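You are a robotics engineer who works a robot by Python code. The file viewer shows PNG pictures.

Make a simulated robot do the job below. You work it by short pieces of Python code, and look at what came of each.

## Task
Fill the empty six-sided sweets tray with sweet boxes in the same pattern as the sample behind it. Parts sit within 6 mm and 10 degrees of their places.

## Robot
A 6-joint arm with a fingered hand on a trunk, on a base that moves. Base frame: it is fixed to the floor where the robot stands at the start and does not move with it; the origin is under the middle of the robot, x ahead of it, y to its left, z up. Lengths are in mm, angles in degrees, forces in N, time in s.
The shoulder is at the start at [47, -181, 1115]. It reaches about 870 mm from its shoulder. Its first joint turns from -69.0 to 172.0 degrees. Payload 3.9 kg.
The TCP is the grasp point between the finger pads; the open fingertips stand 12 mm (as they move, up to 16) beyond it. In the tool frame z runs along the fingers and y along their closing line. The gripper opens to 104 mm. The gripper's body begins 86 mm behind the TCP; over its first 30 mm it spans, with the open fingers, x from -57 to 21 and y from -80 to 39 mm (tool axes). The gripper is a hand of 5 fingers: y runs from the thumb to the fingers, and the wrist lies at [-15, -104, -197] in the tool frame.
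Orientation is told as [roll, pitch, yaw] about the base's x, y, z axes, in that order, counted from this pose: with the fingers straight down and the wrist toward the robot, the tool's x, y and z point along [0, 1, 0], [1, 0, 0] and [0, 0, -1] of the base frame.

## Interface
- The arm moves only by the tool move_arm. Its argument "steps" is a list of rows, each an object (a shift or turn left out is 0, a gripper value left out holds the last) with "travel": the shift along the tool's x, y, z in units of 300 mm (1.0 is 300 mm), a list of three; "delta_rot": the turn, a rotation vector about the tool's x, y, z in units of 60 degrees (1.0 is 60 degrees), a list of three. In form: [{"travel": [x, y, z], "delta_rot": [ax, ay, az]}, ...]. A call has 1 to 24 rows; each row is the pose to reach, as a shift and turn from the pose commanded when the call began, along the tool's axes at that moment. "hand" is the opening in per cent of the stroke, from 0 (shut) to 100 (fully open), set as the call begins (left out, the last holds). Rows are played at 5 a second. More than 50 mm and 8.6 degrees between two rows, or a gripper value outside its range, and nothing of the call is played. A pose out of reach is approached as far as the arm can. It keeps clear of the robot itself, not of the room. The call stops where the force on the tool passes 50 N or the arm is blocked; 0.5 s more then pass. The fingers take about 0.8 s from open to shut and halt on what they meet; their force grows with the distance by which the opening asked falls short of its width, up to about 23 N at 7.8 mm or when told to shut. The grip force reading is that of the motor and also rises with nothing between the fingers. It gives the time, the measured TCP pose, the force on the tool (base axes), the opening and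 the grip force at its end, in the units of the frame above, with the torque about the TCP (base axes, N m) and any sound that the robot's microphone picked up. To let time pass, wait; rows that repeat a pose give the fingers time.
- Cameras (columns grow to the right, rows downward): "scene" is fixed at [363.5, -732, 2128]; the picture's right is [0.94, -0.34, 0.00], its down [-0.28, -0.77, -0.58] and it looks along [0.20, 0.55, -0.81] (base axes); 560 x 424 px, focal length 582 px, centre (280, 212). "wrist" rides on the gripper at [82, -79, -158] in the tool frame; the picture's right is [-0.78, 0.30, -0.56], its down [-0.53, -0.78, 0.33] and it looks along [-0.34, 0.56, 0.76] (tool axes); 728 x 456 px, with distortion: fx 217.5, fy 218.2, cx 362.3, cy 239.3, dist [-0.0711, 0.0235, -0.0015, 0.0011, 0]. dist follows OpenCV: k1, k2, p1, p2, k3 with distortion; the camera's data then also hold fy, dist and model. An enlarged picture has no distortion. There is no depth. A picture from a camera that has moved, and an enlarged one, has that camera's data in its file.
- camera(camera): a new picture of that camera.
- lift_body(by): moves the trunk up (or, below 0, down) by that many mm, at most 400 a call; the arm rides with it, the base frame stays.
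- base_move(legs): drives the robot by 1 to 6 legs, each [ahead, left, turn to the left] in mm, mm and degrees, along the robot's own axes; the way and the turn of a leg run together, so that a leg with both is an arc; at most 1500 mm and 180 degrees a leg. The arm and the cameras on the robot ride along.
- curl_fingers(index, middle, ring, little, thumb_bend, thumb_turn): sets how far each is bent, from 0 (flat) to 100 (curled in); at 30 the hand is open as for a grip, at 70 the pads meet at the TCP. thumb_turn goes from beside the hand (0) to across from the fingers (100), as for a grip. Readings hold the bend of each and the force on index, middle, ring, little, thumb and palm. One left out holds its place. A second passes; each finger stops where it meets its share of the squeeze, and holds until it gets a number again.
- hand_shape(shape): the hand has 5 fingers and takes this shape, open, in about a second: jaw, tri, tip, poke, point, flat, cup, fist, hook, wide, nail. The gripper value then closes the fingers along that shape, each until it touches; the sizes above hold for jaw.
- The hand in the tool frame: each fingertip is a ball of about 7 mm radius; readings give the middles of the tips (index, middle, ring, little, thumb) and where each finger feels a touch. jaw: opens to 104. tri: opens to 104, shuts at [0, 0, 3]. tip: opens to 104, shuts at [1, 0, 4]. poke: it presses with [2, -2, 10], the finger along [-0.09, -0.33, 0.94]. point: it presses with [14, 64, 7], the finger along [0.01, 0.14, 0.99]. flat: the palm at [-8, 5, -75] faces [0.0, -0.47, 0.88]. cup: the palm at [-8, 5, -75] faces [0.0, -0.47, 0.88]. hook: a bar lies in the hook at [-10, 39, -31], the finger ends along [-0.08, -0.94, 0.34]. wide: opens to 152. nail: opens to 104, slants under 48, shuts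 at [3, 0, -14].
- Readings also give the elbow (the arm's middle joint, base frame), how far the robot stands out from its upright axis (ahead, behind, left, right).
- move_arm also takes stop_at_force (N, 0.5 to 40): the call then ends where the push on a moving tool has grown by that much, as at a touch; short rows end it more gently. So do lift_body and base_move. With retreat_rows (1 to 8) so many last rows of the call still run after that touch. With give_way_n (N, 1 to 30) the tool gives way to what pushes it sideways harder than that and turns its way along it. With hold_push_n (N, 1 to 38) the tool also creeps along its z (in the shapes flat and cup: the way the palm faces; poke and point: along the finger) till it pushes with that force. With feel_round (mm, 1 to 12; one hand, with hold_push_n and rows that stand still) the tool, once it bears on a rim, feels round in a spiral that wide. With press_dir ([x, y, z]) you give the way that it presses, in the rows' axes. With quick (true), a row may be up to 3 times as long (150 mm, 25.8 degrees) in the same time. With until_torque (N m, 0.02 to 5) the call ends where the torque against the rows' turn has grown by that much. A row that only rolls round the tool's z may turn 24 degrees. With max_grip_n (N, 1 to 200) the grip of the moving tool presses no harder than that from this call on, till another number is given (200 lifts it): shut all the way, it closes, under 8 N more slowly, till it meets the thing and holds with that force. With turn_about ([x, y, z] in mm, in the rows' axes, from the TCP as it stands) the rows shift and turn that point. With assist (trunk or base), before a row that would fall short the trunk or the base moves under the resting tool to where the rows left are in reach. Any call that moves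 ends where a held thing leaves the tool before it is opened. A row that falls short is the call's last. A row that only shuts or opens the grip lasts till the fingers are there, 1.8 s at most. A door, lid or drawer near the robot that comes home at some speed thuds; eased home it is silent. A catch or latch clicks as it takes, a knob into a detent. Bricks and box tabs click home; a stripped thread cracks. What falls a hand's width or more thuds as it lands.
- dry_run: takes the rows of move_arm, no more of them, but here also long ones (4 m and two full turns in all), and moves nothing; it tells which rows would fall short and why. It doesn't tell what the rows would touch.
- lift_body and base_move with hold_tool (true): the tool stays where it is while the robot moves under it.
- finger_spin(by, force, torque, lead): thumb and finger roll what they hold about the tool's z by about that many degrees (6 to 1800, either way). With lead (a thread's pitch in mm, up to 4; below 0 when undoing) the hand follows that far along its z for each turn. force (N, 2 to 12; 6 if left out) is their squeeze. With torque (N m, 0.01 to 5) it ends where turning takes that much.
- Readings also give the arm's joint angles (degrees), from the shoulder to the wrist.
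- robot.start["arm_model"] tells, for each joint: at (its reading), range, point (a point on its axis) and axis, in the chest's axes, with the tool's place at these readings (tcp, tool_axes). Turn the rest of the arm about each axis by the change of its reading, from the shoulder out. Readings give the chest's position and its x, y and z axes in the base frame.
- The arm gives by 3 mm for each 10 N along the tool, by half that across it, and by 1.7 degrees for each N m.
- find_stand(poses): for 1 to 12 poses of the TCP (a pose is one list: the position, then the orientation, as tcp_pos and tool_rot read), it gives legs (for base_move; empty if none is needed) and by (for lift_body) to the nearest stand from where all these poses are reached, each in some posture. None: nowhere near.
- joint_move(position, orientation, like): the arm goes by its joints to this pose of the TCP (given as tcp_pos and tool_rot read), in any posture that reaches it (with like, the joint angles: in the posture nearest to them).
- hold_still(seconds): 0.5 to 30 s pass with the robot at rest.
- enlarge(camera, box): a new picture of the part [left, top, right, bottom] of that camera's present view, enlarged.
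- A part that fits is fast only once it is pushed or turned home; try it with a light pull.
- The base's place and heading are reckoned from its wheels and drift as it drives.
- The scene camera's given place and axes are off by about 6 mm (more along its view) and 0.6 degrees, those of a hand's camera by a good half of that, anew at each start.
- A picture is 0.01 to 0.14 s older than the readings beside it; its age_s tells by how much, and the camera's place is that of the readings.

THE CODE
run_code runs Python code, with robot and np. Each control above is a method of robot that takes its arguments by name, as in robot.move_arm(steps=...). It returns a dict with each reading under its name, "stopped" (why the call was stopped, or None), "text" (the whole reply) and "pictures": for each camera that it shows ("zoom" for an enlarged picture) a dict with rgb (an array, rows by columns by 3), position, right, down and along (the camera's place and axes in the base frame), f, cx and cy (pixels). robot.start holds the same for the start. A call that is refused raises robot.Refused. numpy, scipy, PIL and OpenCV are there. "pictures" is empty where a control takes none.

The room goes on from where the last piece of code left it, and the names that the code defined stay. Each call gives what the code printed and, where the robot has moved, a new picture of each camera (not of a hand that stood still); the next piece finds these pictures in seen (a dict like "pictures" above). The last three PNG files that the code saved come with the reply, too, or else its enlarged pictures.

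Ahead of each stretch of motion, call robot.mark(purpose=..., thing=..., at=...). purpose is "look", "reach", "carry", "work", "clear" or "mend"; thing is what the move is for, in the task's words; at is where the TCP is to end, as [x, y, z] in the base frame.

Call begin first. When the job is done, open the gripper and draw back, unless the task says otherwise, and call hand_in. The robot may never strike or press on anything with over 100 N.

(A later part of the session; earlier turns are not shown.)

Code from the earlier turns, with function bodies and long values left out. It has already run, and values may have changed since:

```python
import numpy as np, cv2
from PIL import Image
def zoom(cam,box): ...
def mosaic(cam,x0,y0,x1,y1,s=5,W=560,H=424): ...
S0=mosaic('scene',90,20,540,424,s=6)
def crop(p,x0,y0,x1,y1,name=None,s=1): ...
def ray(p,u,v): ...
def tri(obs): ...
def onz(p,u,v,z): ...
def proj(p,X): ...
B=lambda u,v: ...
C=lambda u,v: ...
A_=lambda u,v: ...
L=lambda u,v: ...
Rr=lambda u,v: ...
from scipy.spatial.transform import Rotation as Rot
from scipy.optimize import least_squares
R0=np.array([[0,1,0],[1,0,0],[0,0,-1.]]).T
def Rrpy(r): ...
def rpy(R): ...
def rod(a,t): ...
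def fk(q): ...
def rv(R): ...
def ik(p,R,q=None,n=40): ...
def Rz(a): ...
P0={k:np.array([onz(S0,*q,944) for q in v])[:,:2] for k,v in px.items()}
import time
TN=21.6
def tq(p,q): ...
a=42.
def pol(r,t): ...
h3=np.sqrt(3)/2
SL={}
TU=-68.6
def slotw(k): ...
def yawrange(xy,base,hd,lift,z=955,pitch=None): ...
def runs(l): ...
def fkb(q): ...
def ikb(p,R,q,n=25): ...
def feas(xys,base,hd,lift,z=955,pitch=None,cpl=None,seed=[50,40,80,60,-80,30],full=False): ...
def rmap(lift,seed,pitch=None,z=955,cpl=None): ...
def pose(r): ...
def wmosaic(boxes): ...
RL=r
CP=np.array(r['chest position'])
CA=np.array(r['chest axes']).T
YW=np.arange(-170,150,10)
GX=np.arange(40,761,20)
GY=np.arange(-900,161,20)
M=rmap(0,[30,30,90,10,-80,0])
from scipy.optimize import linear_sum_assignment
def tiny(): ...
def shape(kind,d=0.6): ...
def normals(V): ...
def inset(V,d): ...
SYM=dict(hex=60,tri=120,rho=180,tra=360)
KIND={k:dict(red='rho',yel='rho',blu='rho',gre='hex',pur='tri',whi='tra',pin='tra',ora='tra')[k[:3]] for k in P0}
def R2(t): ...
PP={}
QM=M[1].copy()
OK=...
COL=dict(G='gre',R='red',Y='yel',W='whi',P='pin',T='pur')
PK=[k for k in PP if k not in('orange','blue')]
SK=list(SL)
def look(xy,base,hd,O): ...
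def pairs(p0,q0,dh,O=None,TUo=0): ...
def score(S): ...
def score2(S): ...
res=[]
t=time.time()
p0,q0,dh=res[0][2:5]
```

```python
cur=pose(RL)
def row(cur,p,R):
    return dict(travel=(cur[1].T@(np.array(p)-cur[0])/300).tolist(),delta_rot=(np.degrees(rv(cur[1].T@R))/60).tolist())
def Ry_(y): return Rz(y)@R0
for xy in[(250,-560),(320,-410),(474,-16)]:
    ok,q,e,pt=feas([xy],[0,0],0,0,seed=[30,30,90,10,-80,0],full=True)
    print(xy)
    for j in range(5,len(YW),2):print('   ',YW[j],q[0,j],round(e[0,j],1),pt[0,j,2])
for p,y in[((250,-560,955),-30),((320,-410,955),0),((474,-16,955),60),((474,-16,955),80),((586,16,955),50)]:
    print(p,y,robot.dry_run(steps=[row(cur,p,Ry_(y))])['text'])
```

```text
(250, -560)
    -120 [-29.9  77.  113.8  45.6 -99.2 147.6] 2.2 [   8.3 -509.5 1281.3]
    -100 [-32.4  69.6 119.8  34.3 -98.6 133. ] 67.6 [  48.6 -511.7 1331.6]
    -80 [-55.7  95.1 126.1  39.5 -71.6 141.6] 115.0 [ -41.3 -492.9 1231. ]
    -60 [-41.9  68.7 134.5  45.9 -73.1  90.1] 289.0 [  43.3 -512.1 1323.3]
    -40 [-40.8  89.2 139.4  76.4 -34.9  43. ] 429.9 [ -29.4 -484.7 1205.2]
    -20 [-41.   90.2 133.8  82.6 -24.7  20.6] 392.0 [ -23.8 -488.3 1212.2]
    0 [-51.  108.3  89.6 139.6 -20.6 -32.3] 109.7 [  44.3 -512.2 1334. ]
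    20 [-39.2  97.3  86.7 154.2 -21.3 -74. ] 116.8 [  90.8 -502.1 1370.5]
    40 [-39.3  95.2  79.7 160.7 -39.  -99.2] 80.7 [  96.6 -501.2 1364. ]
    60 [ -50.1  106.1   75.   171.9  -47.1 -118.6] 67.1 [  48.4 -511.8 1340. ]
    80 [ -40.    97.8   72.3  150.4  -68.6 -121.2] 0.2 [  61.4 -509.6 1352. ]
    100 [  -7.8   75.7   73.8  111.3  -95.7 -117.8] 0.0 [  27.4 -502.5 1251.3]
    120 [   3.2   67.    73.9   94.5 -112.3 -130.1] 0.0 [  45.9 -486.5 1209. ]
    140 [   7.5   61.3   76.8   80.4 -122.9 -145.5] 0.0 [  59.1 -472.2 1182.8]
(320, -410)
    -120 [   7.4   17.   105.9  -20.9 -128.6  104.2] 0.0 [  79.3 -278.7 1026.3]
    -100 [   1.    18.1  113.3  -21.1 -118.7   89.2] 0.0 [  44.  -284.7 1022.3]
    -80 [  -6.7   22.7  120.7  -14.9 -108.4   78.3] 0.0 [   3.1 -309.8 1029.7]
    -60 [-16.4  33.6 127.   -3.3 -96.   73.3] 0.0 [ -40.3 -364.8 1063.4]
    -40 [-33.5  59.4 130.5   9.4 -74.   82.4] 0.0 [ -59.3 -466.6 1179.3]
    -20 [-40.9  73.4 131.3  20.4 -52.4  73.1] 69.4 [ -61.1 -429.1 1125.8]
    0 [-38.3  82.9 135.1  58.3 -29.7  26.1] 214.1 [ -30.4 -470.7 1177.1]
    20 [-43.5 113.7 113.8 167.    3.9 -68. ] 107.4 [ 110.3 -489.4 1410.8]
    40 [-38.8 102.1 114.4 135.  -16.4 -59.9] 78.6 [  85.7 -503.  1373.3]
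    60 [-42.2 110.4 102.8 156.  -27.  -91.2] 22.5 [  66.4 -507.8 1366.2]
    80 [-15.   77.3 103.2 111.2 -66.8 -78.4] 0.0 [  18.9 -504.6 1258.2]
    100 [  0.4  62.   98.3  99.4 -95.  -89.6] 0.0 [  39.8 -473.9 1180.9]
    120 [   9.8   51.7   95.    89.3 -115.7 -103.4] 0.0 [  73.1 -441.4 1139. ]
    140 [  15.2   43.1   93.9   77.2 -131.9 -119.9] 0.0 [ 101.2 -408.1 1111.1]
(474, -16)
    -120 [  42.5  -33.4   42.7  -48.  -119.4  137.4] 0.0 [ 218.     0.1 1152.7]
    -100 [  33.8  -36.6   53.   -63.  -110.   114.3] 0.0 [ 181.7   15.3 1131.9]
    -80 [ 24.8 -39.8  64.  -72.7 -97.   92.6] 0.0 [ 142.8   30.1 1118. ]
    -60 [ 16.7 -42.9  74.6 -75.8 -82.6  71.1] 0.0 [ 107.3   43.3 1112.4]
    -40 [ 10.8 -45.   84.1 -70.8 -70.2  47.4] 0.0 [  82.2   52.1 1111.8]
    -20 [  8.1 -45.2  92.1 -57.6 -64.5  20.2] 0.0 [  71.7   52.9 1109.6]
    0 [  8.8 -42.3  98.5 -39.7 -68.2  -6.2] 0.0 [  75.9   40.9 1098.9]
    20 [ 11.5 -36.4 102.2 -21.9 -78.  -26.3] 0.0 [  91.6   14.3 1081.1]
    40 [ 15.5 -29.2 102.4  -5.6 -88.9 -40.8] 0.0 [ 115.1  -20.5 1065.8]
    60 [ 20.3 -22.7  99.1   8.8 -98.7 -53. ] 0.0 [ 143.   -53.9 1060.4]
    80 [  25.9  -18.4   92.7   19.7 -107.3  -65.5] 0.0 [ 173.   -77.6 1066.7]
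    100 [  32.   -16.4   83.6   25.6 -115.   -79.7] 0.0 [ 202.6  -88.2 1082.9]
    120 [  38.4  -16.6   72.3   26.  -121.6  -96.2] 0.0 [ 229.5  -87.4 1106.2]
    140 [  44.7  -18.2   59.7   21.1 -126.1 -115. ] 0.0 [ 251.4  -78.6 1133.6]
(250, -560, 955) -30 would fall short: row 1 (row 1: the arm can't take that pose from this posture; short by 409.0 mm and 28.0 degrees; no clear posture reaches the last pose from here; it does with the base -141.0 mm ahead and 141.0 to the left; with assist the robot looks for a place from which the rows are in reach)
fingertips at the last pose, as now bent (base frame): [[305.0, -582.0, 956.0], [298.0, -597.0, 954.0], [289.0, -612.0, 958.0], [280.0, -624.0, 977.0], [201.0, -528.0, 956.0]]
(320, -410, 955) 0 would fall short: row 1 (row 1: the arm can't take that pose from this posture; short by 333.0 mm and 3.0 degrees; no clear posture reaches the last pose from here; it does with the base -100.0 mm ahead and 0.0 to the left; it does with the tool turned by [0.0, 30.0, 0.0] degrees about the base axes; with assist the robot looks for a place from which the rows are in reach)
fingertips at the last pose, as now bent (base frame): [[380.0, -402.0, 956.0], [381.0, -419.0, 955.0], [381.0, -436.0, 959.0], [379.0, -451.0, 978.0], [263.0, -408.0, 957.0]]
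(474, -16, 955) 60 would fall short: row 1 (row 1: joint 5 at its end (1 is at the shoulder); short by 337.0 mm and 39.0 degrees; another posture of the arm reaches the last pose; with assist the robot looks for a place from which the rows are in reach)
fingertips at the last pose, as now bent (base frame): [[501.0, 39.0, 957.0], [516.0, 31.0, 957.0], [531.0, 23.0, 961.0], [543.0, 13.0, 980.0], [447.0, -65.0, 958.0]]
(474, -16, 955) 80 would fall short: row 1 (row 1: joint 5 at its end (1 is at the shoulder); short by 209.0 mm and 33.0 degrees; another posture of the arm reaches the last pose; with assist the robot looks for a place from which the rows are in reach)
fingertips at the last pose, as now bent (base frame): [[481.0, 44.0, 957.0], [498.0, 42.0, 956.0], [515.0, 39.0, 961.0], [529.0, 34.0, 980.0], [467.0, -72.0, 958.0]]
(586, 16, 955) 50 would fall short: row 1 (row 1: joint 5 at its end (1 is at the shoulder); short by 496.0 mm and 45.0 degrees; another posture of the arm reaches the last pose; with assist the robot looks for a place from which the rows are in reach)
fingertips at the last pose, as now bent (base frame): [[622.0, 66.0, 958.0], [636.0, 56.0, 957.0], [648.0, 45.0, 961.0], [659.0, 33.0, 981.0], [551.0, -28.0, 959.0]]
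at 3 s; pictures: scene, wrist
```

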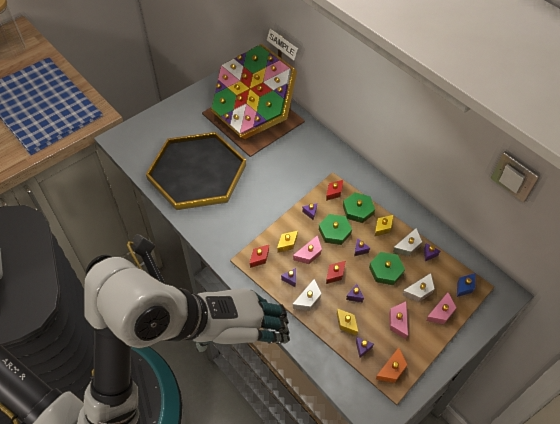

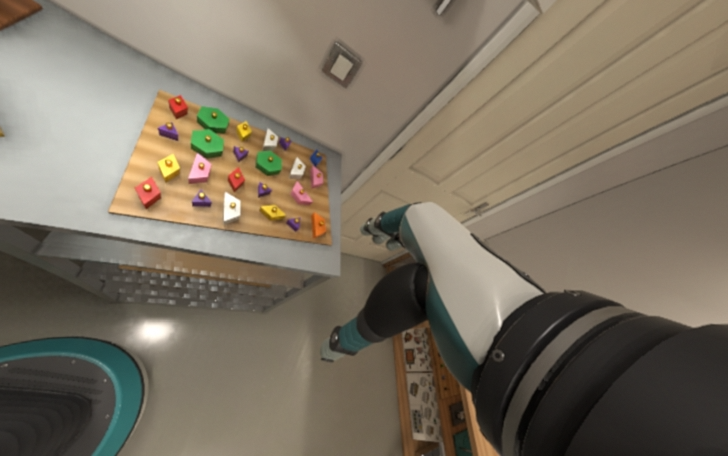

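```python
def dry(poses,cur_=None):
    c=cur if cur_ is None else cur_
    t=robot.dry_run(steps=[row(c,p,Ry_(y)) for p,y in poses])['text']
    return t.split('\n')[0][:200]
t=time.time()
pre=[((520,-350,1050),0),((520,-250,1000),40)]
for p,y in[((474,-16,955),50),((474,-16,955),60),((474,-16,955),80),((474,-16,955),100),((474,-16,955),110),((586,16,955),40),((586,16,955),50),((586,16,955),100),((516,-137,955),-20),((516,-137,955),-40),((400,-180,955),-20),((400,-180,955),0),((400,-100,955),50),((488,-702,955),-50)]:
    q_,e_,_=ik(CA.T@(np.array(p)-CP),CA.T@Ry_(y),[30,0,90,10,-80,0])
    print(p,y,q_,dry(pre+[(p,y)]))
print(time.time()-t);tiny()
```

```text
(474, -16, 955) 50 [ 17.8 -25.8 101.2   1.9 -94.  -47. ] would fall short: row 3 (row 3: the arm would meet the robot's body; short by 95.0 mm and 4.0 degrees; another posture of the arm reaches the last pose; with assist the robot looks for a place from wh
(474, -16, 955) 60 [ 20.3 -22.7  99.1   8.8 -98.7 -53. ] would fall short: row 3 (row 3: the arm would meet the robot's body; short by 81.0 mm and 7.0 degrees; another posture of the arm reaches the last pose; with assist the robot looks for a place from wh
(474, -16, 955) 80 [  25.9  -18.4   92.7   19.7 -107.3  -65.5] would fall short: row 3 (row 3: the arm would meet the robot's body; short by 53.0 mm and 9.0 degrees; another posture of the arm reaches the last pose; with assist the robot looks for a place from wh
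(474, -16, 955) 100 [  32.   -16.4   83.6   25.6 -115.   -79.7] would fall short: row 3 (row 3: the arm would meet the robot's body; short by 26.0 mm and 7.0 degrees; another posture of the arm reaches the last pose; with assist the robot looks for a place from wh
(474, -16, 955) 110 [  35.2  -16.3   78.2   26.5 -118.5  -87.7] would fall short: row 3 (row 3: joint 5 at its end (1 is at the shoulder); short by 53.0 mm and 16.0 degrees; another posture of the arm reaches the last pose; with assist the robot looks for a place 
(586, 16, 955) 40 [ 35.1 -22.9  71.9  -0.  -76.6 -31.9] would fall short: row 3 (row 3: the arm would meet the robot's body; short by 98.0 mm and 0.0 degrees; another posture of the arm reaches the last pose; with assist the robot looks for a place from wh
(586, 16, 955) 50 [ 37.6 -20.5  69.5   7.4 -80.1 -40.8] would fall short: row 3 (row 3: the arm would meet the robot's body; short by 76.0 mm and 3.0 degrees; another posture of the arm reaches the last pose; with assist the robot looks for a place from wh
(586, 16, 955) 100 [ 68.2 -13.4  16.5  32.2 -84.4 -90.6] every row is in reach
(516, -137, 955) -20 [ 17.2 -22.5  95.3 -34.1 -76.7  16.9] would fall short: row 3 (row 3: the arm would meet the robot's body; short by 45.0 mm and 22.0 degrees; the last pose is in reach with the trunk moved by -150.0 mm; with assist the robot looks for a p
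(516, -137, 955) -40 [ 19.2 -25.1  88.2 -48.5 -78.8  39.4] would fall short: row 3 (row 3: the arm would meet the robot's body; short by 57.0 mm and 37.0 degrees; another posture of the arm reaches the last pose; with assist the robot looks for a place from w
(400, -180, 955) -20 [ -0.6 -24.2 120.6 -31.3 -80.3   5.8] would fall short: row 3 (row 3: the arm would meet the robot's body; short by 47.0 mm and 19.0 degrees; no clear posture reaches the last pose from here; it does with the base 71.0 mm ahead and 71.0 t
(400, -180, 955) 0 [ -0.5 -15.3 124.9 -12.1 -86.4  -8.7] would fall short: row 3 (row 3: the arm would meet the robot's body; short by 39.0 mm and 11.0 degrees; another posture of the arm reaches the last pose; with assist the robot looks for a place from w
(400, -100, 955) 50 [   6.5  -13.7  121.3   14.9 -103.2  -44.8] would fall short: row 3 (row 3: the arm would meet the robot's body; short by 25.0 mm and 1.0 degrees; another posture of the arm reaches the last pose; with assist the robot looks for a place from wh
(488, -702, 955) -50 [ 42.3  42.4  36.7  17.  -52.9  21.8] every row is in reach
4.728460073471069
at 3 s; pictures: scene, wrist, t.png
```

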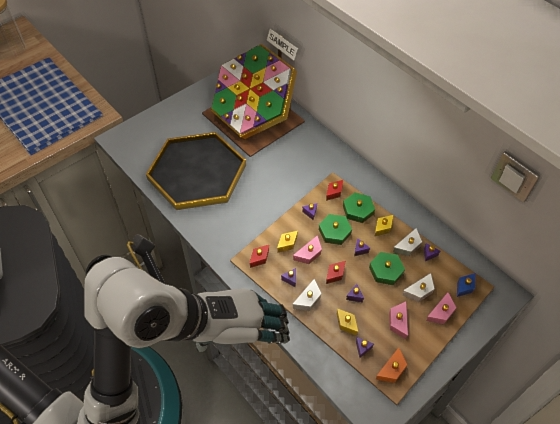

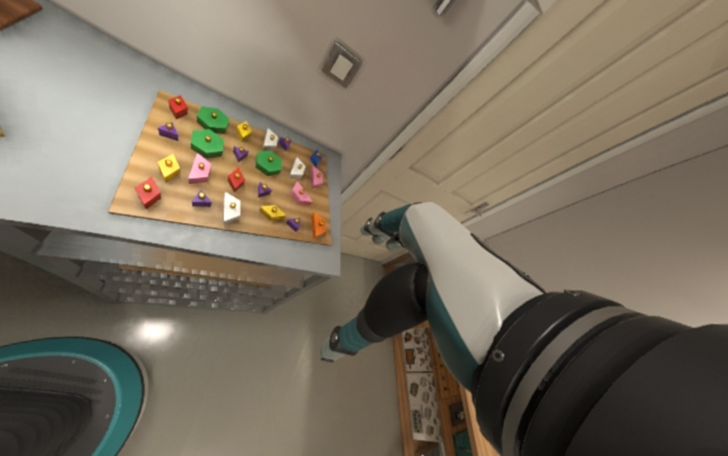

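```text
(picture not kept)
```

```python
for x,y in[(420,20),(420,60),(480,20),(480,60),(540,20),(540,60),(600,20),(600,60),(640,40),(660,10),(480,-40),(560,-40),(500,95),(580,90)]:
    lo,hi=-280,80
    pre=[((520,-350,1050),0),((max(x,480),-300,1000),y),((x,-280,955),y)]
    for it in range(7):
        m=(lo+hi)/2;s=dry(pre+[((x,m,955),y)])
        if s.startswith('every'):lo=m
        else:hi=m;why=s
    q_,e_,pt=ik(CA.T@(np.array([x,lo,955])-CP),CA.T@Ry_(y),[30,0,90,10,-80,0])
    print(x,y,round(lo),q_,pt[2],why[18:70])
tiny()
```

```text
420 20 -182 [  3.5  -3.3 122.8   9.1 -91.3 -17.8] [  88.7 -159.6 -326.4] row 4 (row 4: the arm would meet the robot's body; s
420 60 -100 [  11.7   -9.2  115.5   23.2 -105.9  -49. ] [ 134.  -125.4 -312.4] row 4 (row 4: the arm would meet the robot's body; s
480 20 -151 [ 13.2  -9.4 110.    3.1 -88.3 -19.9] [ 142.1 -124.3 -309.6] row 4 (row 4: the arm would meet the robot's body; s
480 60 -86 [  21.    -9.8  101.8   22.1 -101.2  -49.6] [ 183.1 -122.2 -292.4] row 4 (row 4: the arm would meet the robot's body; s
540 20 -131 [ 22.4 -10.8  95.8   1.4 -83.2 -18.8] [ 190.3 -116.6 -287.6] row 4 (row 4: the arm would meet the robot's body; s
540 60 -47 [ 31.  -13.4  84.7  18.2 -93.7 -50.5] [ 229.7 -101.6 -259.2] row 4 (row 4: the arm would meet the robot's body; s
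600 20 -92 [ 32.5 -13.8  78.2  -2.  -75.4 -16.4] [ 236.5  -99.1 -253.3] row 4 (row 4: the arm would meet the robot's body; s
600 60 10 [ 43.7 -16.9  61.   15.9 -81.6 -49.8] [ 278.7  -82.1 -207. ] row 4 (row 4: the arm would meet the robot's body; s
640 40 1 [ 46.5 -17.6  53.7   6.2 -69.1 -31.2] [ 287.8  -78.1 -194. ] row 4 (row 4: the arm would meet the robot's body; s
660 10 -55 [ 44.2 -17.   54.5 -12.2 -62.7  -0.2] [ 280.4  -81.6 -204.8] row 4 (row 4: the arm would meet the robot's body; s
480 -40 -246 [ 13.9  -9.4 102.  -31.8 -85.3  33.6] [ 146.2 -124.6 -308.3] row 4 (row 4: the arm would meet the robot's body; s
560 -40 -212 [ 26.5 -11.7  82.  -35.  -80.1  39.8] [ 209.8 -111.2 -275.2] row 4 (row 4: the arm would meet the robot's body; s
500 95 -280 [  38.    19.6   71.8   56.3 -113.2  -86. ] [ 254.  -289.1 -225. ] row 2 (row 2: joint 5 at its end (1 is at the should
580 90 77 [ 57.4 -19.9  35.7  24.9 -84.1 -74.4] [ 316.6  -65.3 -141.2] row 2 (row 2: joint 5 at its end (1 is at the should
at 3 s; pictures: scene, wrist, t.png
```

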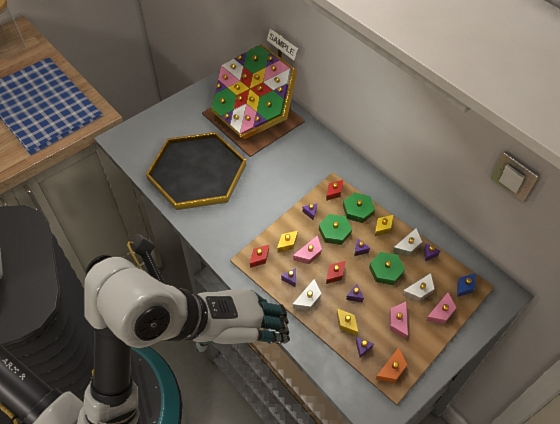

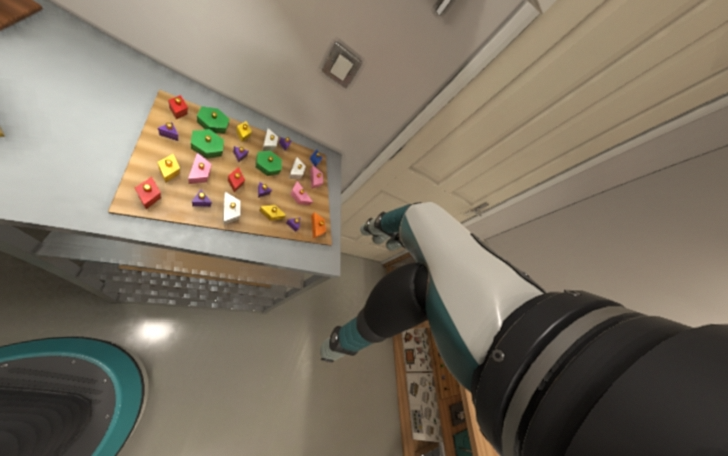

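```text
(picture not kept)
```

```python
def j2min(j1): return np.interp(j1,[-30,0,3.5,11,21,26,32,44,57,70],[5,-1,-3.3,-9.2,-9.8,-11.7,-13.8,-17,-20,-22])
def comfy(q,e,mg=1.):
    P,Rc,ax,pt=fkb(q)
    J=np.concatenate([np.cross(ax,P[:,None]-pt),200*ax],2);s=np.linalg.svd(J,compute_uv=False)[:,-1]
    return (e<0.5)&(q[:,1]>j2min(q[:,0])+2*mg)&(np.abs(q[:,4])<115-2*mg)&(q[:,4]<-20)&(q[:,2]>22+6*mg)&(q[:,2]<142)&(s>22)&(np.abs(q[:,3])<160)&(np.abs(q[:,5])<168)&(q[:,0]>-60),s
t=time.time()
xy=np.array([(x,y,w) for x in GX for y in GY for w in YW]);idx=np.where(OK.ravel())[0]
Rr_=np.array([CA.T@Ry_(w) for w in YW])[((xy[idx,2]-YW[0])//10)]
good=np.ones(len(idx),bool)
for z in(953,995):
    p=(np.c_[xy[idx,:2],np.full(len(idx),z)]-CP)@CA
    q,e,pt=ikb(p,Rr_,QM.reshape(-1,6)[idx],n=12);g,s=comfy(q,e);good&=g
    print(np.percentile(s,[1,5,25,50,75]))
OC=np.zeros(OK.size,bool);OC[idx[good]]=True;OC=OC.reshape(OK.shape)
c=OC.sum(2)
print('    '+' '.join('%2d'%(abs(y)//10) for y in GY[::-2]))
for i in range(len(GX))[::-2]:print('%3d '%GX[i]+' '.join('%2d'%v if v else ' .' for v in c[i,::-2]))
res=[]
for p0 in range(-70,106,25):
  for q0 in range(-450,200,25):
    for dh in range(-10,71,10):
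        S=pairs(p0,q0,dh,OC);s=score2(S);res.append((round(s[1],1),int(s[0]),p0,q0,dh,S))
res.sort(key=lambda x:-x[0]);print(time.time()-t)
for x in res[:10]:print(x[:5],[(a_,b_,c) for a_,b_,c in score2(x[5])[2] if c<=1])
top=res[:500];best=[]
for i,x in enumerate(top):
    for y in top[:i]:
        s=score2(np.maximum(x[5],y[5]));best.append((s[1],s[0],x[2:5],y[2:5],[(a_,b_,c) for a_,b_,c in s[2] if c<=2]))
best.sort(key=lambda x:-x[0])
for b in best[:10]:print(b)
```

```text
[ 7.1 15.2 39.9 62.1 85.4]
[ 0.1  5.6 37.3 60.3 84. ]
    16 12  8  4  0  4  8 12 16 20 24 28 32 36 40 44 48 52 56 60 64 68 72 76 80 84 88
760  .  .  .  .  .  .  .  .  .  .  .  .  .  .  .  .  .  .  .  .  .  .  .  .  .  .  .
720  .  .  .  .  .  .  .  .  .  .  .  .  .  .  .  .  .  .  .  .  .  .  .  .  .  .  .
680  .  .  .  .  .  3  5  9  9  9  9  9  8  6  3  .  .  .  .  .  .  .  .  .  .  .  .
640  .  .  .  .  2  4  6  8 12 14 14 13 12 11 10  8  5  .  .  .  .  .  .  .  .  .  .
600  .  .  .  1  3  5  6  8 10 18 18 18 16 15 14 13 11  8  4  .  .  .  .  .  .  .  .
560  .  .  .  .  3  5  7  8 10 13 21 22 21 20 18 17 15 12 10  7  .  .  .  .  .  .  .
520  .  .  .  .  .  2  3  5  7  9 14 19 19 20 20 21 18 16 13 11  8  .  .  .  .  .  .
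480  .  .  .  .  .  .  .  3  5  9 11 18 18 19 19 19 20 19 17 14 11  7  .  .  .  .  .
440  .  .  .  .  .  .  .  2  5  8 10 15 19 19 19 18 19 19 19 17 15 12  8  .  .  .  .
400  .  .  .  .  .  .  .  .  4  7 10 12 18 18 13 11 12 11 12 12 13 14 11  5  .  .  .
360  .  .  .  .  .  .  .  .  3  8 10 13 11 10  8  8  6  7  7  7  8  9  7  9  2  .  .
320  .  .  .  .  .  .  .  .  3  4  6  4  6  7  5  4  3  3  4  4  3  6  5  4  5  .  .
280  .  .  .  .  .  .  .  .  1  3  3  3  3  4  3  2  2  2  2  2  1  1  4  3  2  .  .
240  .  .  .  .  .  .  .  .  .  1  2  2  1  1  3  .  .  .  1  2  .  .  2  2  1  .  .
200  .  .  .  .  .  .  .  .  .  .  1  1  .  1  .  .  .  .  .  .  .  .  .  1  .  .  .
160  .  .  .  .  .  .  .  .  .  .  .  .  .  .  .  .  .  .  .  .  .  .  .  .  .  .  .
120  .  .  .  .  .  .  .  .  .  .  .  .  .  .  .  .  .  .  .  .  .  .  .  .  .  .  .
 80  .  .  .  .  .  .  .  .  .  .  .  .  .  .  .  .  .  .  .  .  .  .  .  .  .  .  .
 40  .  .  .  .  .  .  .  .  .  .  .  .  .  .  .  .  .  .  .  .  .  .  .  .  .  .  .
9.021012306213379
(np.float64(411.5), 17, 30, -250, 40) [('white1', 'T2', 0), ('yel3', 'Y2', 0), ('pur5', 'W1', 0), ('pink2', 'P1', 0)]
(np.float64(409.3), 17, 5, -225, 40) [('white1', 'T2', 0), ('green2', 'P1', 0), ('yel3', 'Y2', 1), ('pur5', 'G1', 0), ('pink2', 'W2', 0)]
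(np.float64(409.1), 17, 5, -100, 30) [('pink1', 'P0', 1), ('pur5', 'W2', 0), ('pink3', 'P1', 0), ('white3', 'T3', 0), ('pur6', 'T4', 0)]
(np.float64(408.2), 17, 30, -100, 30) [('pink1', 'P1', 0), ('pur5', 'W2', 0), ('white3', 'T4', 0), ('pur6', 'T5', 0)]
(np.float64(407.9), 17, 5, -200, 40) [('white1', 'W0', 1), ('yel3', 'Y2', 0), ('pur5', 'T3', 0), ('pink2', 'P1', 0), ('white2', 'W2', 1), ('pur6', 'T4', 0)]
(np.float64(407.4), 17, 5, -125, 30) [('pur5', 'W2', 0), ('pink3', 'P1', 0), ('white3', 'T3', 0), ('pur6', 'T4', 0)]
(np.float64(404.4), 17, 5, -150, 30) [('pur4', 'T3', 1), ('pink2', 'P0', 0), ('pink3', 'P1', 0), ('white3', 'W2', 0), ('pur6', 'T4', 0)]
(np.float64(403.4), 17, 30, -150, 30) [('pur5', 'W2', 0), ('pink2', 'P1', 0), ('white3', 'T3', 0), ('pur6', 'T4', 0)]
(np.float64(400.1), 17, 30, -75, 30) [('white1', 'W0', 1), ('green3', 'G2', 1), ('pur5', 'W2', 0), ('pink3', 'P1', 0), ('white3', 'T4', 0), ('pur6', 'T5', 0)]
(np.float64(398.0), 17, 5, -175, 30) [('green3', 'G2', 1), ('pur5', 'T3', 1), ('pink2', 'P0', 1), ('pink3', 'W1', 0), ('white2', 'P1', 0), ('white3', 'W2', 0), ('pur6', 'T2', 0)]
(np.float64(520.0135806443236), np.int64(21), (-70, -75, 30), (30, -225, 40), [('pink2', 'P1', 2), ('white2', 'W2', 2)])
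(np.float64(518.0566050862045), np.int64(21), (-70, -100, 30), (30, -225, 40), [('white2', 'W2', 2)])
(np.float64(517.9341391026437), np.int64(21), (-70, -75, 30), (30, -200, 40), [('pink2', 'P1', 2), ('pink3', 'P0', 2), ('white2', 'W2', 1)])
(np.float64(517.0710928852884), np.int64(21), (-70, -100, 30), (30, -200, 40), [('pink3', 'P0', 2), ('white2', 'W2', 1)])
(np.float64(516.7177437783192), np.int64(21), (-70, -125, 30), (30, -225, 40), [('white2', 'W2', 2)])
(np.float64(515.9771635445247), np.int64(21), (-70, -100, 30), (55, -200, 40), [('pink3', 'P0', 2), ('white2', 'W2', 2)])
(np.float64(515.9771635445247), np.int64(21), (-70, -75, 30), (55, -200, 40), [('pink2', 'P1', 2), ('pink3', 'P0', 2), ('white2', 'W2', 2)])
(np.float64(515.8546975609639), np.int64(21), (-70, -125, 30), (30, -200, 40), [('pink3', 'P0', 2), ('white2', 'W2', 1)])
(np.float64(515.3077328905821), np.int64(21), (-70, -75, 30), (30, -175, 40), [('pink2', 'P1', 2), ('pink3', 'P0', 1), ('white2', 'W2', 1)])
(np.float64(514.9916513436086), np.int64(21), (-70, -125, 30), (55, -200, 40), [('pink3', 'P0', 2), ('white2', 'W2', 2)])
at 3 s; pictures: none, as the robot has not moved
```

```python
for st in[(-70,-100,30),(30,-220,40)]:
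    S=pairs(*st,OC);print(st)
    for i,k in enumerate(PK):print('  ',k,runs((YW[look(PP[k][:2],tq(*st[:2]),TN+st[2],OC)]).tolist()),{SK[j]:int(S[i,j]) for j in range(21) if S[i,j]})
    print({k:runs((YW[look(slotw(k),tq(*st[:2]),TN+st[2],OC)]).tolist()) for k in SK})
# sample pose by PnP
def pnp(p,obj,img):
    K=np.array([[p['f'],0,p['cx']],[0,p['f'],p['cy']],[0,0,1]])
    ok,r_,t_=cv2.solvePnP(np.array(obj,float),np.array(img,float),K,None,flags=cv2.SOLVEPNP_IPPE)
    Rc=np.array([p['right'],p['down'],p['along']]).T
    return Rc@cv2.Rodrigues(r_)[0],Rc@t_.ravel()+p['position']
obj=[np.r_[pol(125.5,60*i),0] for i in range(6)]+[[0,0,0]]
img=np.array([(850,570),(898,291),(716,151),(488,272),(430,536),(600,678),(659,411)])+[300,0]
Rs,ts=pnp(S0,obj,img);print(Rs*100,ts,(np.array(obj)@Rs.T+ts)@Rz(TN))
```

```text
(-70, -100, 30)
   red1 [[-90, 90]] {'R0': 10, 'R1': 9, 'R2': 9}
   yel1 [[-120, 70]] {'Y0': 9, 'Y1': 8, 'Y2': 12}
   pink1 [[-130, 50]] {'P0': 1, 'P2': 9}
   pur1 [[-90, -50], [40, 80]] {'T0': 5, 'T3': 1, 'T4': 4, 'T5': 3}
   white1 [[-100, -80], [50, 80]] {'W0': 4, 'W1': 2, 'W2': 1}
   green1 [[-80, 10]] {'G0': 10, 'G2': 6}
   green2 [] {}
   red3 [] {}
   pur2 [[-70, 10]] {'T0': 9, 'T3': 5, 'T4': 6, 'T5': 9}
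   yel2 [] {}
   pur3 [[-60, -20]] {'T0': 5, 'T3': 2, 'T4': 2, 'T5': 4}
   red2 [[-130, 30]] {'R0': 9, 'R1': 9, 'R2': 5}
   pur4 [[-130, -50], [-10, 20]] {'T0': 9, 'T3': 5, 'T4': 5, 'T5': 9}
   green3 [] {}
   yel3 [[-140, -90], [30, 30]] {'Y0': 5, 'Y1': 1, 'Y2': 6}
   pur5 [[-140, -120]] {'T0': 3, 'T3': 1, 'T4': 1, 'T5': 3}
   pink2 [[-100, -30]] {'P1': 3, 'P2': 3}
   pink3 [] {}
   white2 [] {}
   white3 [] {}
   pur6 [] {}
{'G0': [[-90, 80]], 'R0': [[-70, 60]], 'Y0': [[-40, 40]], 'W0': [[-60, 40]], 'P0': [[-30, 20]], 'G1': [], 'R1': [[-40, 40]], 'Y1': [[0, 70]], 'W1': [[-10, 30]], 'P1': [[0, 40]], 'G2': [[40, 90]], 'R2': [[0, 80]], 'Y2': [[-80, -60], [-30, 70]], 'W2': [[20, 100]], 'P2': [[-110, -110], [0, 90]], 'T0': [[-70, 50]], 'T1': [], 'T2': [], 'T3': [[30, 70]], 'T4': [[30, 100]], 'T5': [[-110, -100], [-10, 90]]}
(30, -220, 40)
   red1 [[-50, 0], [60, 100]] {'R0': 4, 'R1': 5, 'R2': 5}
   yel1 [[-80, 0], [40, 90]] {'Y0': 6, 'Y1': 5, 'Y2': 5}
   pink1 [[-80, -40], [60, 90]] {}
   pur1 [[-70, -60], [100, 120]] {'T0': 3, 'T1': 3, 'T4': 3, 'T5': 2}
   white1 [[130, 130]] {}
   green1 [[-110, 70]] {'G0': 10, 'G1': 9, 'G2': 5}
   green2 [[-100, 20]] {'G0': 10, 'G1': 9, 'G2': 5}
   red3 [[-90, 30]] {'R0': 8, 'R1': 7, 'R2': 3}
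   pur2 [[-110, 80]] {'T0': 13, 'T1': 9, 'T2': 4, 'T3': 4, 'T4': 3, 'T5': 6}
   yel2 [[-110, 10]] {'Y0': 3, 'Y1': 6, 'Y2': 5}
   pur3 [[-120, -40], [10, 60]] {'T0': 8, 'T1': 5, 'T2': 4, 'T3': 4, 'T4': 3, 'T5': 6}
   red2 [[-90, -80], [70, 100]] {'R0': 3, 'R2': 4}
   pur4 [[90, 100]] {'T0': 2, 'T1': 2}
   green3 [[-120, -80], [40, 50]] {'G0': 5, 'G1': 5, 'G2': 3}
   yel3 [] {}
   pur5 [] {}
   pink2 [] {}
   pink3 [[-130, -110]] {'P0': 3}
   white2 [[-150, -100]] {'W2': 2}
   white3 [[-110, 0]] {'W0': 6, 'W1': 4}
   pur6 [[-100, -20]] {'T0': 6, 'T1': 4, 'T2': 4, 'T3': 4, 'T4': 3, 'T5': 6}
{'G0': [[-110, -110], [0, 90]], 'R0': [[10, 90]], 'Y0': [[-10, 70]], 'W0': [[-80, 70]], 'P0': [[-70, 60]], 'G1': [[-40, 40]], 'R1': [[10, 70]], 'Y1': [[30, 80]], 'W1': [[10, 40]], 'P1': [[40, 70]], 'G2': [[60, 100]], 'R2': [[40, 100]], 'Y2': [[30, 100]], 'W2': [[60, 80]], 'P2': [[40, 80]], 'T0': [[-100, -90], [-20, 90]], 'T1': [[-40, 40]], 'T2': [[-10, 20]], 'T3': [[50, 80]], 'T4': [[80, 100]], 'T5': [[30, 80]]}
[[ 37.5  76.3 -52.6]
 [-92.7  29.7 -22.9]
 [ -1.8  57.3  81.9]] [ 693.   416.4 1033.6] [[ 798.5    6.5 1031.4]
 [ 887.1   68.8 1094.8]
 [ 886.2  194.2 1097.1]
 [ 796.7  257.5 1035.9]
 [ 708.1  195.3  972.5]
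 [ 709.    69.8  970.2]
 [ 797.6  132.  1033.6]]
at 3 s; pictures: none, as the robot has not moved
```

```python
from scipy.ndimage import distance_transform_edt
_,NI=distance_transform_edt(~OK,return_indices=True)
def seedq(l,y):
    i=np.clip(np.round((l[:,0]-GX[0])/20).astype(int),0,len(GX)-1);j=np.clip(np.round((l[:,1]-GY[0])/20).astype(int),0,len(GY)-1);k=np.clip(np.round((y-YW[0])/10).astype(int),0,len(YW)-1)
    return QM[NI[0][i,j,k],NI[1][i,j,k],NI[2][i,j,k]]
CPr=CP.copy();CAr=CA.copy()
def okposes(l,y,zs=(953,990),mg=1.):
    # l: robot-frame xy, y: robot-frame yaw
    q=seedq(l,y);R=CAr.T@Rot.from_euler('z',np.array(y,float)[:,None],degrees=True).as_matrix()@R0;g=np.ones(len(l),bool)
    for z in zs:
        q,e,pt=ikb((np.c_[l,np.full(len(l),z)]-CPr)@CAr,R,q,n=8);g&=comfy(q,e,mg)[0]
    return g
YF=np.arange(-170,146,5.)
def options(base,hd,prs,mg=1.):
    ks=sorted({k for k,s in prs});ss=sorted({s for k,s in prs})
    L_=np.array([R2(-hd)@(PP[k][:2]-base) for k in ks]+[R2(-hd)@(slotw(s)-base) for s in ss])
    g=okposes(np.repeat(L_,len(YF),0),np.tile(YF,len(L_)),mg=mg).reshape(len(L_),-1)
    out={}
    for k,s in prs:
        fp=g[ks.index(k)];fs=g[len(ks)+ss.index(s)];d0=SL[s][2]+TU-PP[k][2];sy=SYM[KIND[k]];o=[]
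        for d in np.arange(d0%sy-360,300,sy):
            n_=int(round(d/5))
            ys=[YF[i] for i in range(len(YF)) if fp[i] and 0<=i+n_<len(YF) and fs[i+n_]]
            if ys:o.append((round(d),len(ys),int(ys[0]),int(ys[-1])))
        out[k,s]=o
    return out
PB=[('white2','W2'),('pink3','P0'),('white3','W0'),('green3','G0'),('green2','G1'),('pur6','T1'),('pur3','T2'),('red3','R0'),('yel2','Y0')]
res=[];t=time.time()
for p0 in(10,25,40,55):
  for q0 in(-270,-250,-230,-210,-190):
    for dh in(30,35,40,45):
        o=options(tq(p0,q0),TN+dh,PB);c=[max([x[1] for x in v]+[0]) for v in o.values()]
        res.append((round(sum(np.log(np.minimum(c,8)+.1)),2),p0,q0,dh,c))
res.sort(reverse=True);print(time.time()-t)
for x in res[:12]:print(x)
```

```text
21.698246717453003
(np.float64(17.27), 40, -250, 45, [6, 4, 15, 5, 16, 10, 7, 17, 11])
(np.float64(17.12), 40, -230, 45, [6, 3, 11, 5, 20, 12, 8, 19, 13])
(np.float64(16.81), 40, -230, 40, [5, 7, 9, 10, 15, 8, 5, 15, 3])
(np.float64(16.81), 25, -230, 45, [5, 3, 12, 7, 18, 8, 5, 16, 17])
(np.float64(16.72), 55, -270, 45, [4, 4, 12, 5, 14, 12, 6, 17, 8])
(np.float64(16.62), 25, -250, 45, [7, 5, 12, 7, 13, 7, 2, 13, 16])
(np.float64(16.5), 55, -250, 45, [3, 4, 8, 4, 19, 13, 9, 19, 8])
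(np.float64(16.44), 25, -210, 40, [3, 6, 11, 14, 16, 5, 8, 14, 4])
(np.float64(16.23), 25, -210, 45, [4, 2, 14, 6, 21, 9, 6, 18, 19])
(np.float64(16.05), 40, -210, 45, [5, 2, 9, 4, 24, 12, 6, 20, 16])
(np.float64(16.05), 40, -210, 40, [4, 6, 14, 9, 20, 9, 2, 17, 5])
(np.float64(15.98), 25, -190, 40, [2, 5, 12, 14, 21, 6, 5, 16, 6])
at 3 s; pictures: none, as the robot has not moved
```

```python
from scipy.ndimage import map_coordinates,gaussian_filter1d
HB=22.;KR=6.5;KH=14.
def camRt(p): return np.array([p['right'],p['down'],p['along']],float).T,np.array(p['position'],float)
def orth(R):
    u,s,v=np.linalg.svd(R);return u@v
def cproj(im,Xc): return np.c_[im['cx']+im['f']*Xc[:,0]/Xc[:,2],im['cy']+im['f']*Xc[:,1]/Xc[:,2]]
def samp(im,uv):
    if 'fl' not in im: im['fl']=im['rgb'].astype(np.float32)
    sh=uv.shape[:-1];m=uv.reshape(sh[0],-1,2).astype(np.float32)
    return cv2.remap(im['fl'],m[...,0]-0.5*PXO,m[...,1]-0.5*PXO,cv2.INTER_LINEAR,borderMode=cv2.BORDER_REPLICATE).reshape(*sh,3)
PXO=0.
def prism_pts(kind,R,t):
    V=shape(kind);return np.r_[np.c_[V,np.zeros(len(V))],np.c_[V,np.full(len(V),-HB)]]@R.T+t
CIRC=np.array([pol(1,30*i) for i in range(12)])
def knob_pts(R,t,r=KR+.8): return np.r_[np.c_[CIRC*r,np.zeros(12)],np.c_[CIRC*r,np.full(12,KH+.5)]]@R.T+t
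def inhull(H,x):
    # H,x: normalised image coords
    h=cv2.convexHull(H.astype(np.float32))[:,0].astype(float);E=np.roll(h,-1,0)-h
    c=E[None,:,0]*(x[:,None,1]-h[None,:,1])-E[None,:,1]*(x[:,None,0]-h[None,:,0])
    return (c>=0).all(1)|(c<=0).all(1)
def measure(ims,Rc,tc,segs,win,occ=(),step=1.5,inner=1.0,minc=12,cref=None):
    """segs: list of (A,B,N) world points of an edge and outward direction. returns rays (cam frame), seg index"""
    out=[];idx=[];cols=[]
    X=[];T=[];Nn=[];I=[]
    for i,(A,B_,N) in enumerate(segs):
        Ln=np.linalg.norm(B_-A);s=np.arange(2.5+win*.5,Ln-2.5-win*.5+1e-6,step)
        X+=[A+np.outer(s/Ln,B_-A)];T+=[np.tile((B_-A)/Ln,(len(s),1))];Nn+=[np.tile(N,(len(s),1))];I+=[np.full(len(s),i)]
    X=(np.vstack(X)-tc)@Rc;T=np.vstack(T)@Rc;Nn=np.vstack(Nn)@Rc;I=np.concatenate(I)
    keep=X[:,2]>20
    for H in occ:
        Hc=(H-tc)@Rc
        if Hc[:,2].min()<10:continue
        Hn=Hc[:,:2]/Hc[:,2:]
        for o in(0,-inner-.7):
            Y=X+o*Nn;keep&=~inhull(Hn,Y[:,:2]/Y[:,2:])
    done=~keep
    for im in sorted(ims,key=lambda m:-m['f']):
        h,w=im['rgb'].shape[:2];uv=cproj(im,X);tv=cproj(im,X+T)-uv;nv=cproj(im,X+Nn)-uv
        tl=np.linalg.norm(tv,axis=1);tu=tv/tl[:,None];nu=np.c_[tu[:,1],-tu[:,0]];k=(nv*nu).sum(1);nu*=np.sign(k)[:,None];k=np.abs(k)
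        m=(win+inner+1)*k+4
        sel=np.where(~done&(uv[:,0]>m)&(uv[:,0]<w-m)&(uv[:,1]>m)&(uv[:,1]<h-m))[0]
        if not len(sel):continue
        done[sel]=True
        km=np.median(k[sel]);ds=0.5;W_=win*km+1;dl=max(2.5,0.45*inner*km)
        S=np.arange(-W_-dl-2,W_+dl+2,ds)
        G=uv[sel,None,None]+S[None,:,None,None]*nu[sel,None,None]+(np.linspace(-.6,.6,5)*step)[None,None,:,None]*tv[sel,None,None]
        c=samp(im,G).mean(2);g=np.linalg.norm(gaussian_filter1d(c,1.6,axis=1,order=1),axis=2)/ds
        nd=int(round(dl/ds))
        if cref is None:
            ref=np.zeros((len(sel),3))
            for i in np.unique(I[sel]):ref[I[sel]==i]=np.median(c[I[sel]==i,:4].reshape(-1,3),0)
        else: ref=np.tile(cref,(len(sel),1))
        for n_,j in enumerate(sel):
            gg=g[n_];pk=np.where((gg[1:-1]>gg[:-2])&(gg[1:-1]>=gg[2:]))[0]+1
            pk=pk[(np.abs(S[pk])<=W_)&(gg[pk]>minc/4)]
            if not len(pk):continue
            din=np.linalg.norm(c[n_,np.maximum(pk-nd,0)]-ref[n_],axis=1)
            tol=14+0.12*np.linalg.norm(ref[n_])
            sc_=np.sqrt(gg[pk])*np.exp(-(din/tol)**2)
            okk=(din<1.3*tol)
            if not okk.any():continue
            good_=okk&(sc_>0.55*sc_[okk].max());b=pk[good_][0]
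            dd=0.5*(gg[b-1]-gg[b+1])/(gg[b-1]-2*gg[b]+gg[b+1])
            u=uv[j]+nu[j]*(S[b]+dd*ds)
            out.append([(u[0]-im['cx'])/im['f'],(u[1]-im['cy'])/im['f'],1]);idx.append(I[j])
    return np.array(out).reshape(-1,3),np.array(idx,int)
def segs_of(V,R,t,sign=1):
    N=normals(V)*sign;X=np.c_[V,np.zeros(len(V))]@R.T+t;N=np.c_[N,np.zeros(len(V))]@R.T
    return [(X[i],X[(i+1)%len(V)],N[i]) for i in range(len(V))]
def resid(rays,idx,V,R,t,Rc,tc):
    X=(np.c_[V,np.zeros(len(V))]@R.T+t-tc)@Rc;n=np.cross(X,np.roll(X,-1,0));n/=np.linalg.norm(n,axis=1)[:,None]
    dist=np.linalg.norm((X+np.roll(X,-1,0))/2,axis=1)
    return (rays*n[idx]).sum(1)/np.linalg.norm(rays,axis=1)*dist[idx]
def fitpiece(ims,Rc,tc,kind,x0,z,wins=(3,1.5,.8),occ=(),fitz=False,d=None):
    x=np.r_[x0,z];V=shape(kind,DI if d is None else d)
    for w in wins:
        R=Rz(x[2]);t=np.r_[x[:2],x[3]]
        rays,idx=measure(ims,Rc,tc,segs_of(V,R,t),w,occ=list(occ)+[knob_pts(R,t)])
        if len(idx)<12:return None
        xx=x.copy()
        f=lambda v:np.r_[resid(rays,idx,V,Rz(v[2]),np.r_[v[:2],v[3]],Rc,tc),(v[3]-z)*(0.01 if fitz else 30),0.01*(v[:3]-xx[:3])]
        s=least_squares(f,x,loss='cauchy',f_scale=max(.12,w*.15));x=s.x
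    r_=resid(rays,idx,V,Rz(x[2]),np.r_[x[:2],x[3]],Rc,tc)
    return dict(x=x,rays=rays,idx=idx,res=r_,n=int((np.abs(r_)<.3).sum()),ne=np.bincount(idx[np.abs(r_)<.3],minlength=len(V)),mad=np.median(np.abs(r_)))
DI=0.6
def overlay(im,Rc,tc,polys=(),rays=(),s=1,box=None):
    img=np.ascontiguousarray(im['rgb'])
    if box is not None: img=img[box[1]:box[3],box[0]:box[2]]
    o=np.array(box[:2]) if box is not None else np.zeros(2)
    img=cv2.resize(img,None,fx=s,fy=s,interpolation=cv2.INTER_CUBIC)
    T_=lambda uv:np.round(((uv-o-.5*PXO+.5)*s-.5)*16).astype(np.int32)
    for X in polys:
        Xc=(X-tc)@Rc
        if Xc[:,2].min()>10:cv2.polylines(img,[T_(cproj(im,Xc))],True,(0,255,255),1,cv2.LINE_AA,4)
    for ry in rays:
        for u in T_(cproj(im,ry)):cv2.circle(img,tuple(int(v) for v in u),20,(255,0,255),-1,cv2.LINE_AA,4)
    return img
def top(kind,x,z): return np.c_[shape(kind,DI)@R2(x[2]).T+x[:2],np.full(len(shape(kind)),z)]
Rs0,ts0=camRt(S0);Rs0=orth(Rs0)
np.set_printoptions(precision=2)
FS={}
for k in PP:
    FS[k]=fitpiece([S0],Rs0,ts0,KIND[k],PP[k],944,wins=(1.5,1,.8));print(k,FS[k]['x'],FS[k]['n'],len(FS[k]['res']),FS[k]['ne'],round(FS[k]['mad'],3))
Image.fromarray(overlay(S0,Rs0,ts0,[top(KIND[k],FS[k]['x'],944) for k in PP],[FS[k]['rays'] for k in PP],s=2,box=[930,1100,1630,1750])).save('a.png')
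```

```text
red1 [ 564.24  -34.69 -151.24  944.  ] 91 95 [24 24 23 20] 0.035
yel1 [ 641.37  -19.12 -155.18  944.  ] 93 93 [24 24 21 24] 0.027
pink1 [681.52 -64.06 -66.69 944.  ] 123 123 [24 24 24 51] 0.041
pur1 [ 613.73 -114.77  159.11  944.  ] 43 60 [23 19  1] 0.06
white1 [ 634.66 -176.93  -58.2   944.  ] 123 123 [24 24 24 51] 0.039
green1 [764.6  -25.02 150.58 944.  ] 143 144 [24 24 24 23 24 24] 0.058
green2 [846.78  15.71 140.79 944.  ] 144 144 [24 24 24 24 24 24] 0.062
red3 [ 811.21   87.68 -151.76  944.  ] 90 90 [24 24 18 24] 0.047
pur2 [728.95  47.03 145.72 944.  ] 58 58 [23 23 12] 0.023
yel2 [ 882.1   -56.23 -154.64  944.  ] 94 94 [24 24 22 24] 0.052
pur3 [ 800.06  -96.97 -154.34  944.  ] 59 59 [23 13 23] 0.024
red2 [ 717.85 -137.72 -153.37  944.  ] 63 96 [24 15 24  0] 0.07
pur4 [ 737.48 -206.63  180.01  944.  ] 59 59 [23 17 19] 0.016
green3 [ 835.5  -168.79  147.89  944.  ] 120 144 [ 0 24 24 24 24 24] 0.094
yel3 [ 691.91 -262.84  107.57  944.  ] 96 96 [24 24 24 24] 0.081
pur5 [ 701.69 -328.16  108.37  944.  ] 41 56 [23 18  0] 0.079
orange [ 741.62 -392.19  -60.71  944.  ] 99 123 [24 24  0 51] 0.07
pink2 [ 803.03 -296.98  155.47  944.  ] 121 123 [24 22 24 51] 0.049
pink3 [ 905.51 -310.51  -62.32  944.  ] 123 123 [24 24 24 51] 0.062
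white2 [ 884.9  -245.18  -77.05  944.  ] 123 123 [24 24 24 51] 0.06
white3 [ 916.79 -126.12  -67.77  944.  ] 123 123 [24 24 24 51] 0.052
pur6 [ 952.61 -165.02   94.94  944.  ] 56 58 [21 22 13] 0.069
blue [ 988.47 -271.51 -152.56  944.  ] 90 95 [21 24 24 21] 0.075
at 3 s; pictures: a.png
```

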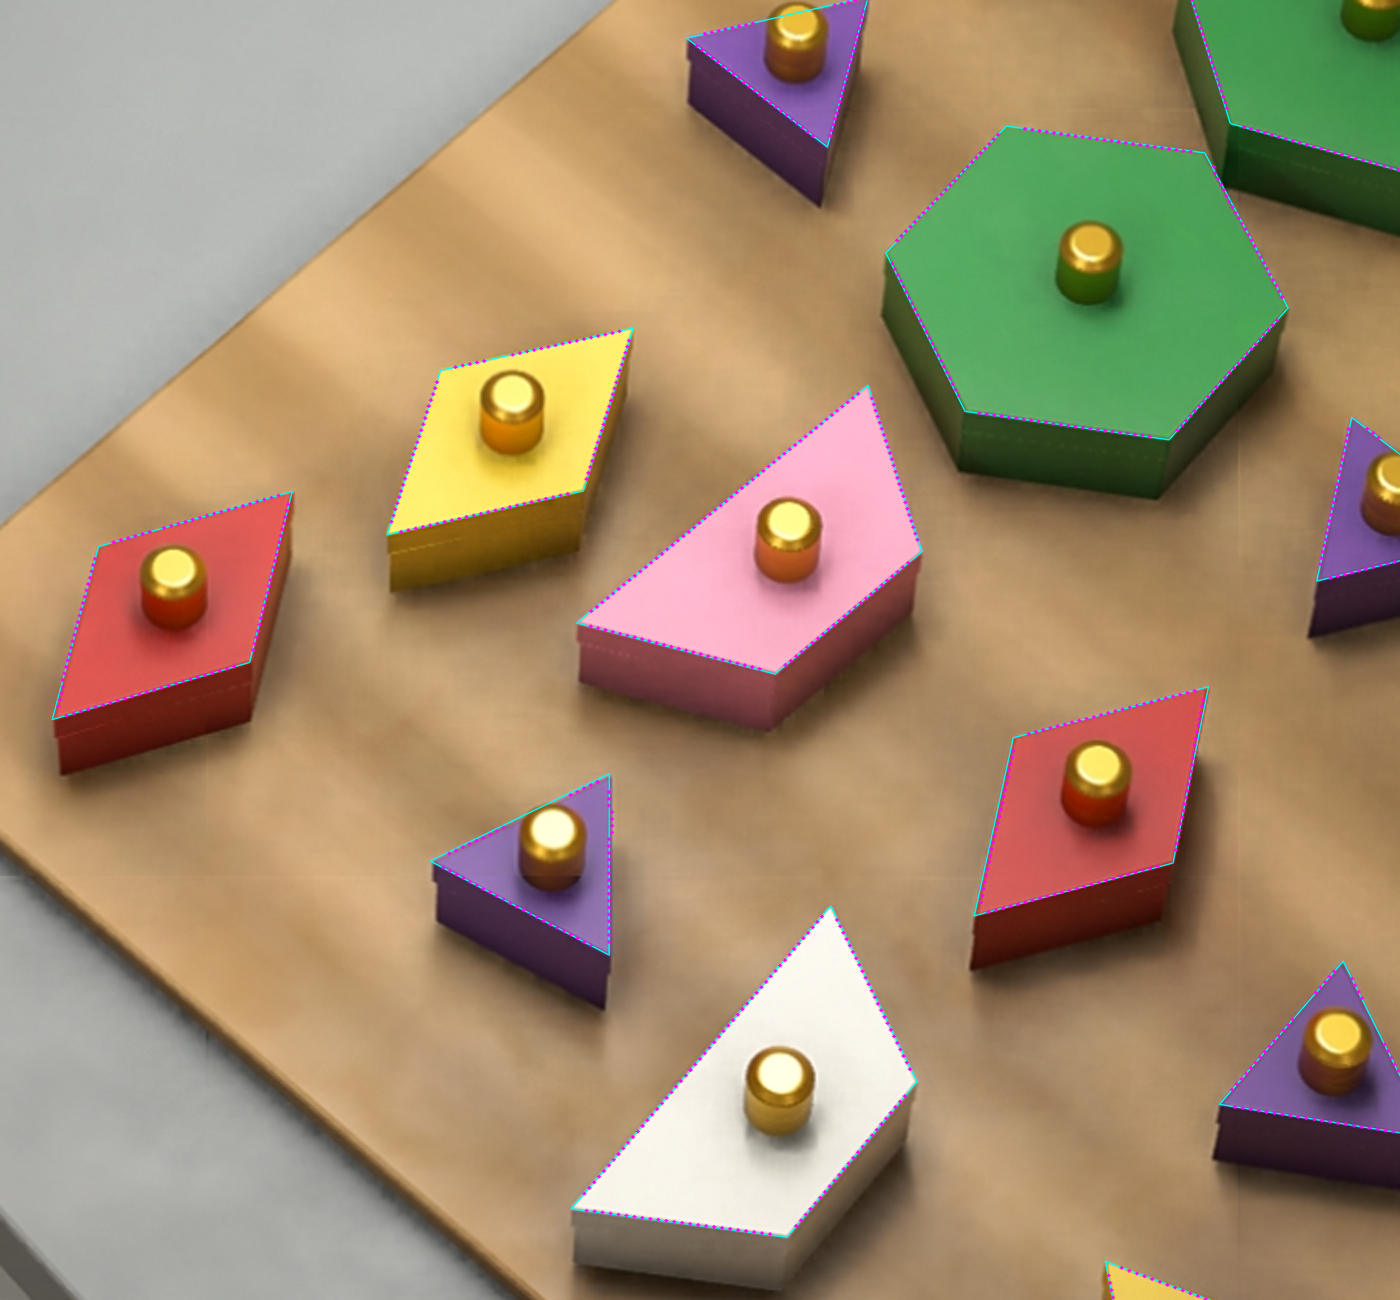

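```python
ims=[]
for k in['red2','green3','orange','pur5']:
    f=FS[k];print(k,[np.round(np.percentile(f['res'][f['idx']==i],[10,50,90]),2) for i in np.unique(f['idx'])])
    c=proj(S0,np.r_[f['x'][:2],944])[0].astype(int);ims.append(overlay(S0,Rs0,ts0,[],[f['rays']],s=3,box=[c[0]-120,c[1]-120,c[0]+120,c[1]+120]))
Image.fromarray(np.vstack([np.hstack(ims[:2]),np.hstack(ims[2:])])).save('a.png')
```

```text
red2 [array([-0.14, -0.03, -0.  ]), array([-0.5 , -0.06,  0.  ]), array([-0.1 , -0.05,  0.01]), array([-0.67, -0.59, -0.51])]
green3 [array([-0.46, -0.37, -0.35]), array([-0.17, -0.12, -0.09]), array([-0.15, -0.05, -0.  ]), array([-0.16, -0.07, -0.  ]), array([-0.11, -0.08, -0.05]), array([-0.1 , -0.06, -0.02])]
orange [array([-0.07, -0.04, -0.01]), array([-0.23, -0.15, -0.12]), array([-0.46, -0.43, -0.34]), array([-0.1 , -0.05, -0.03])]
pur5 [array([-0.11, -0.01,  0.02]), array([-0.11, -0.04,  0.02]), array([-0.55, -0.42, -0.31])]
at 3 s; pictures: a.png
```

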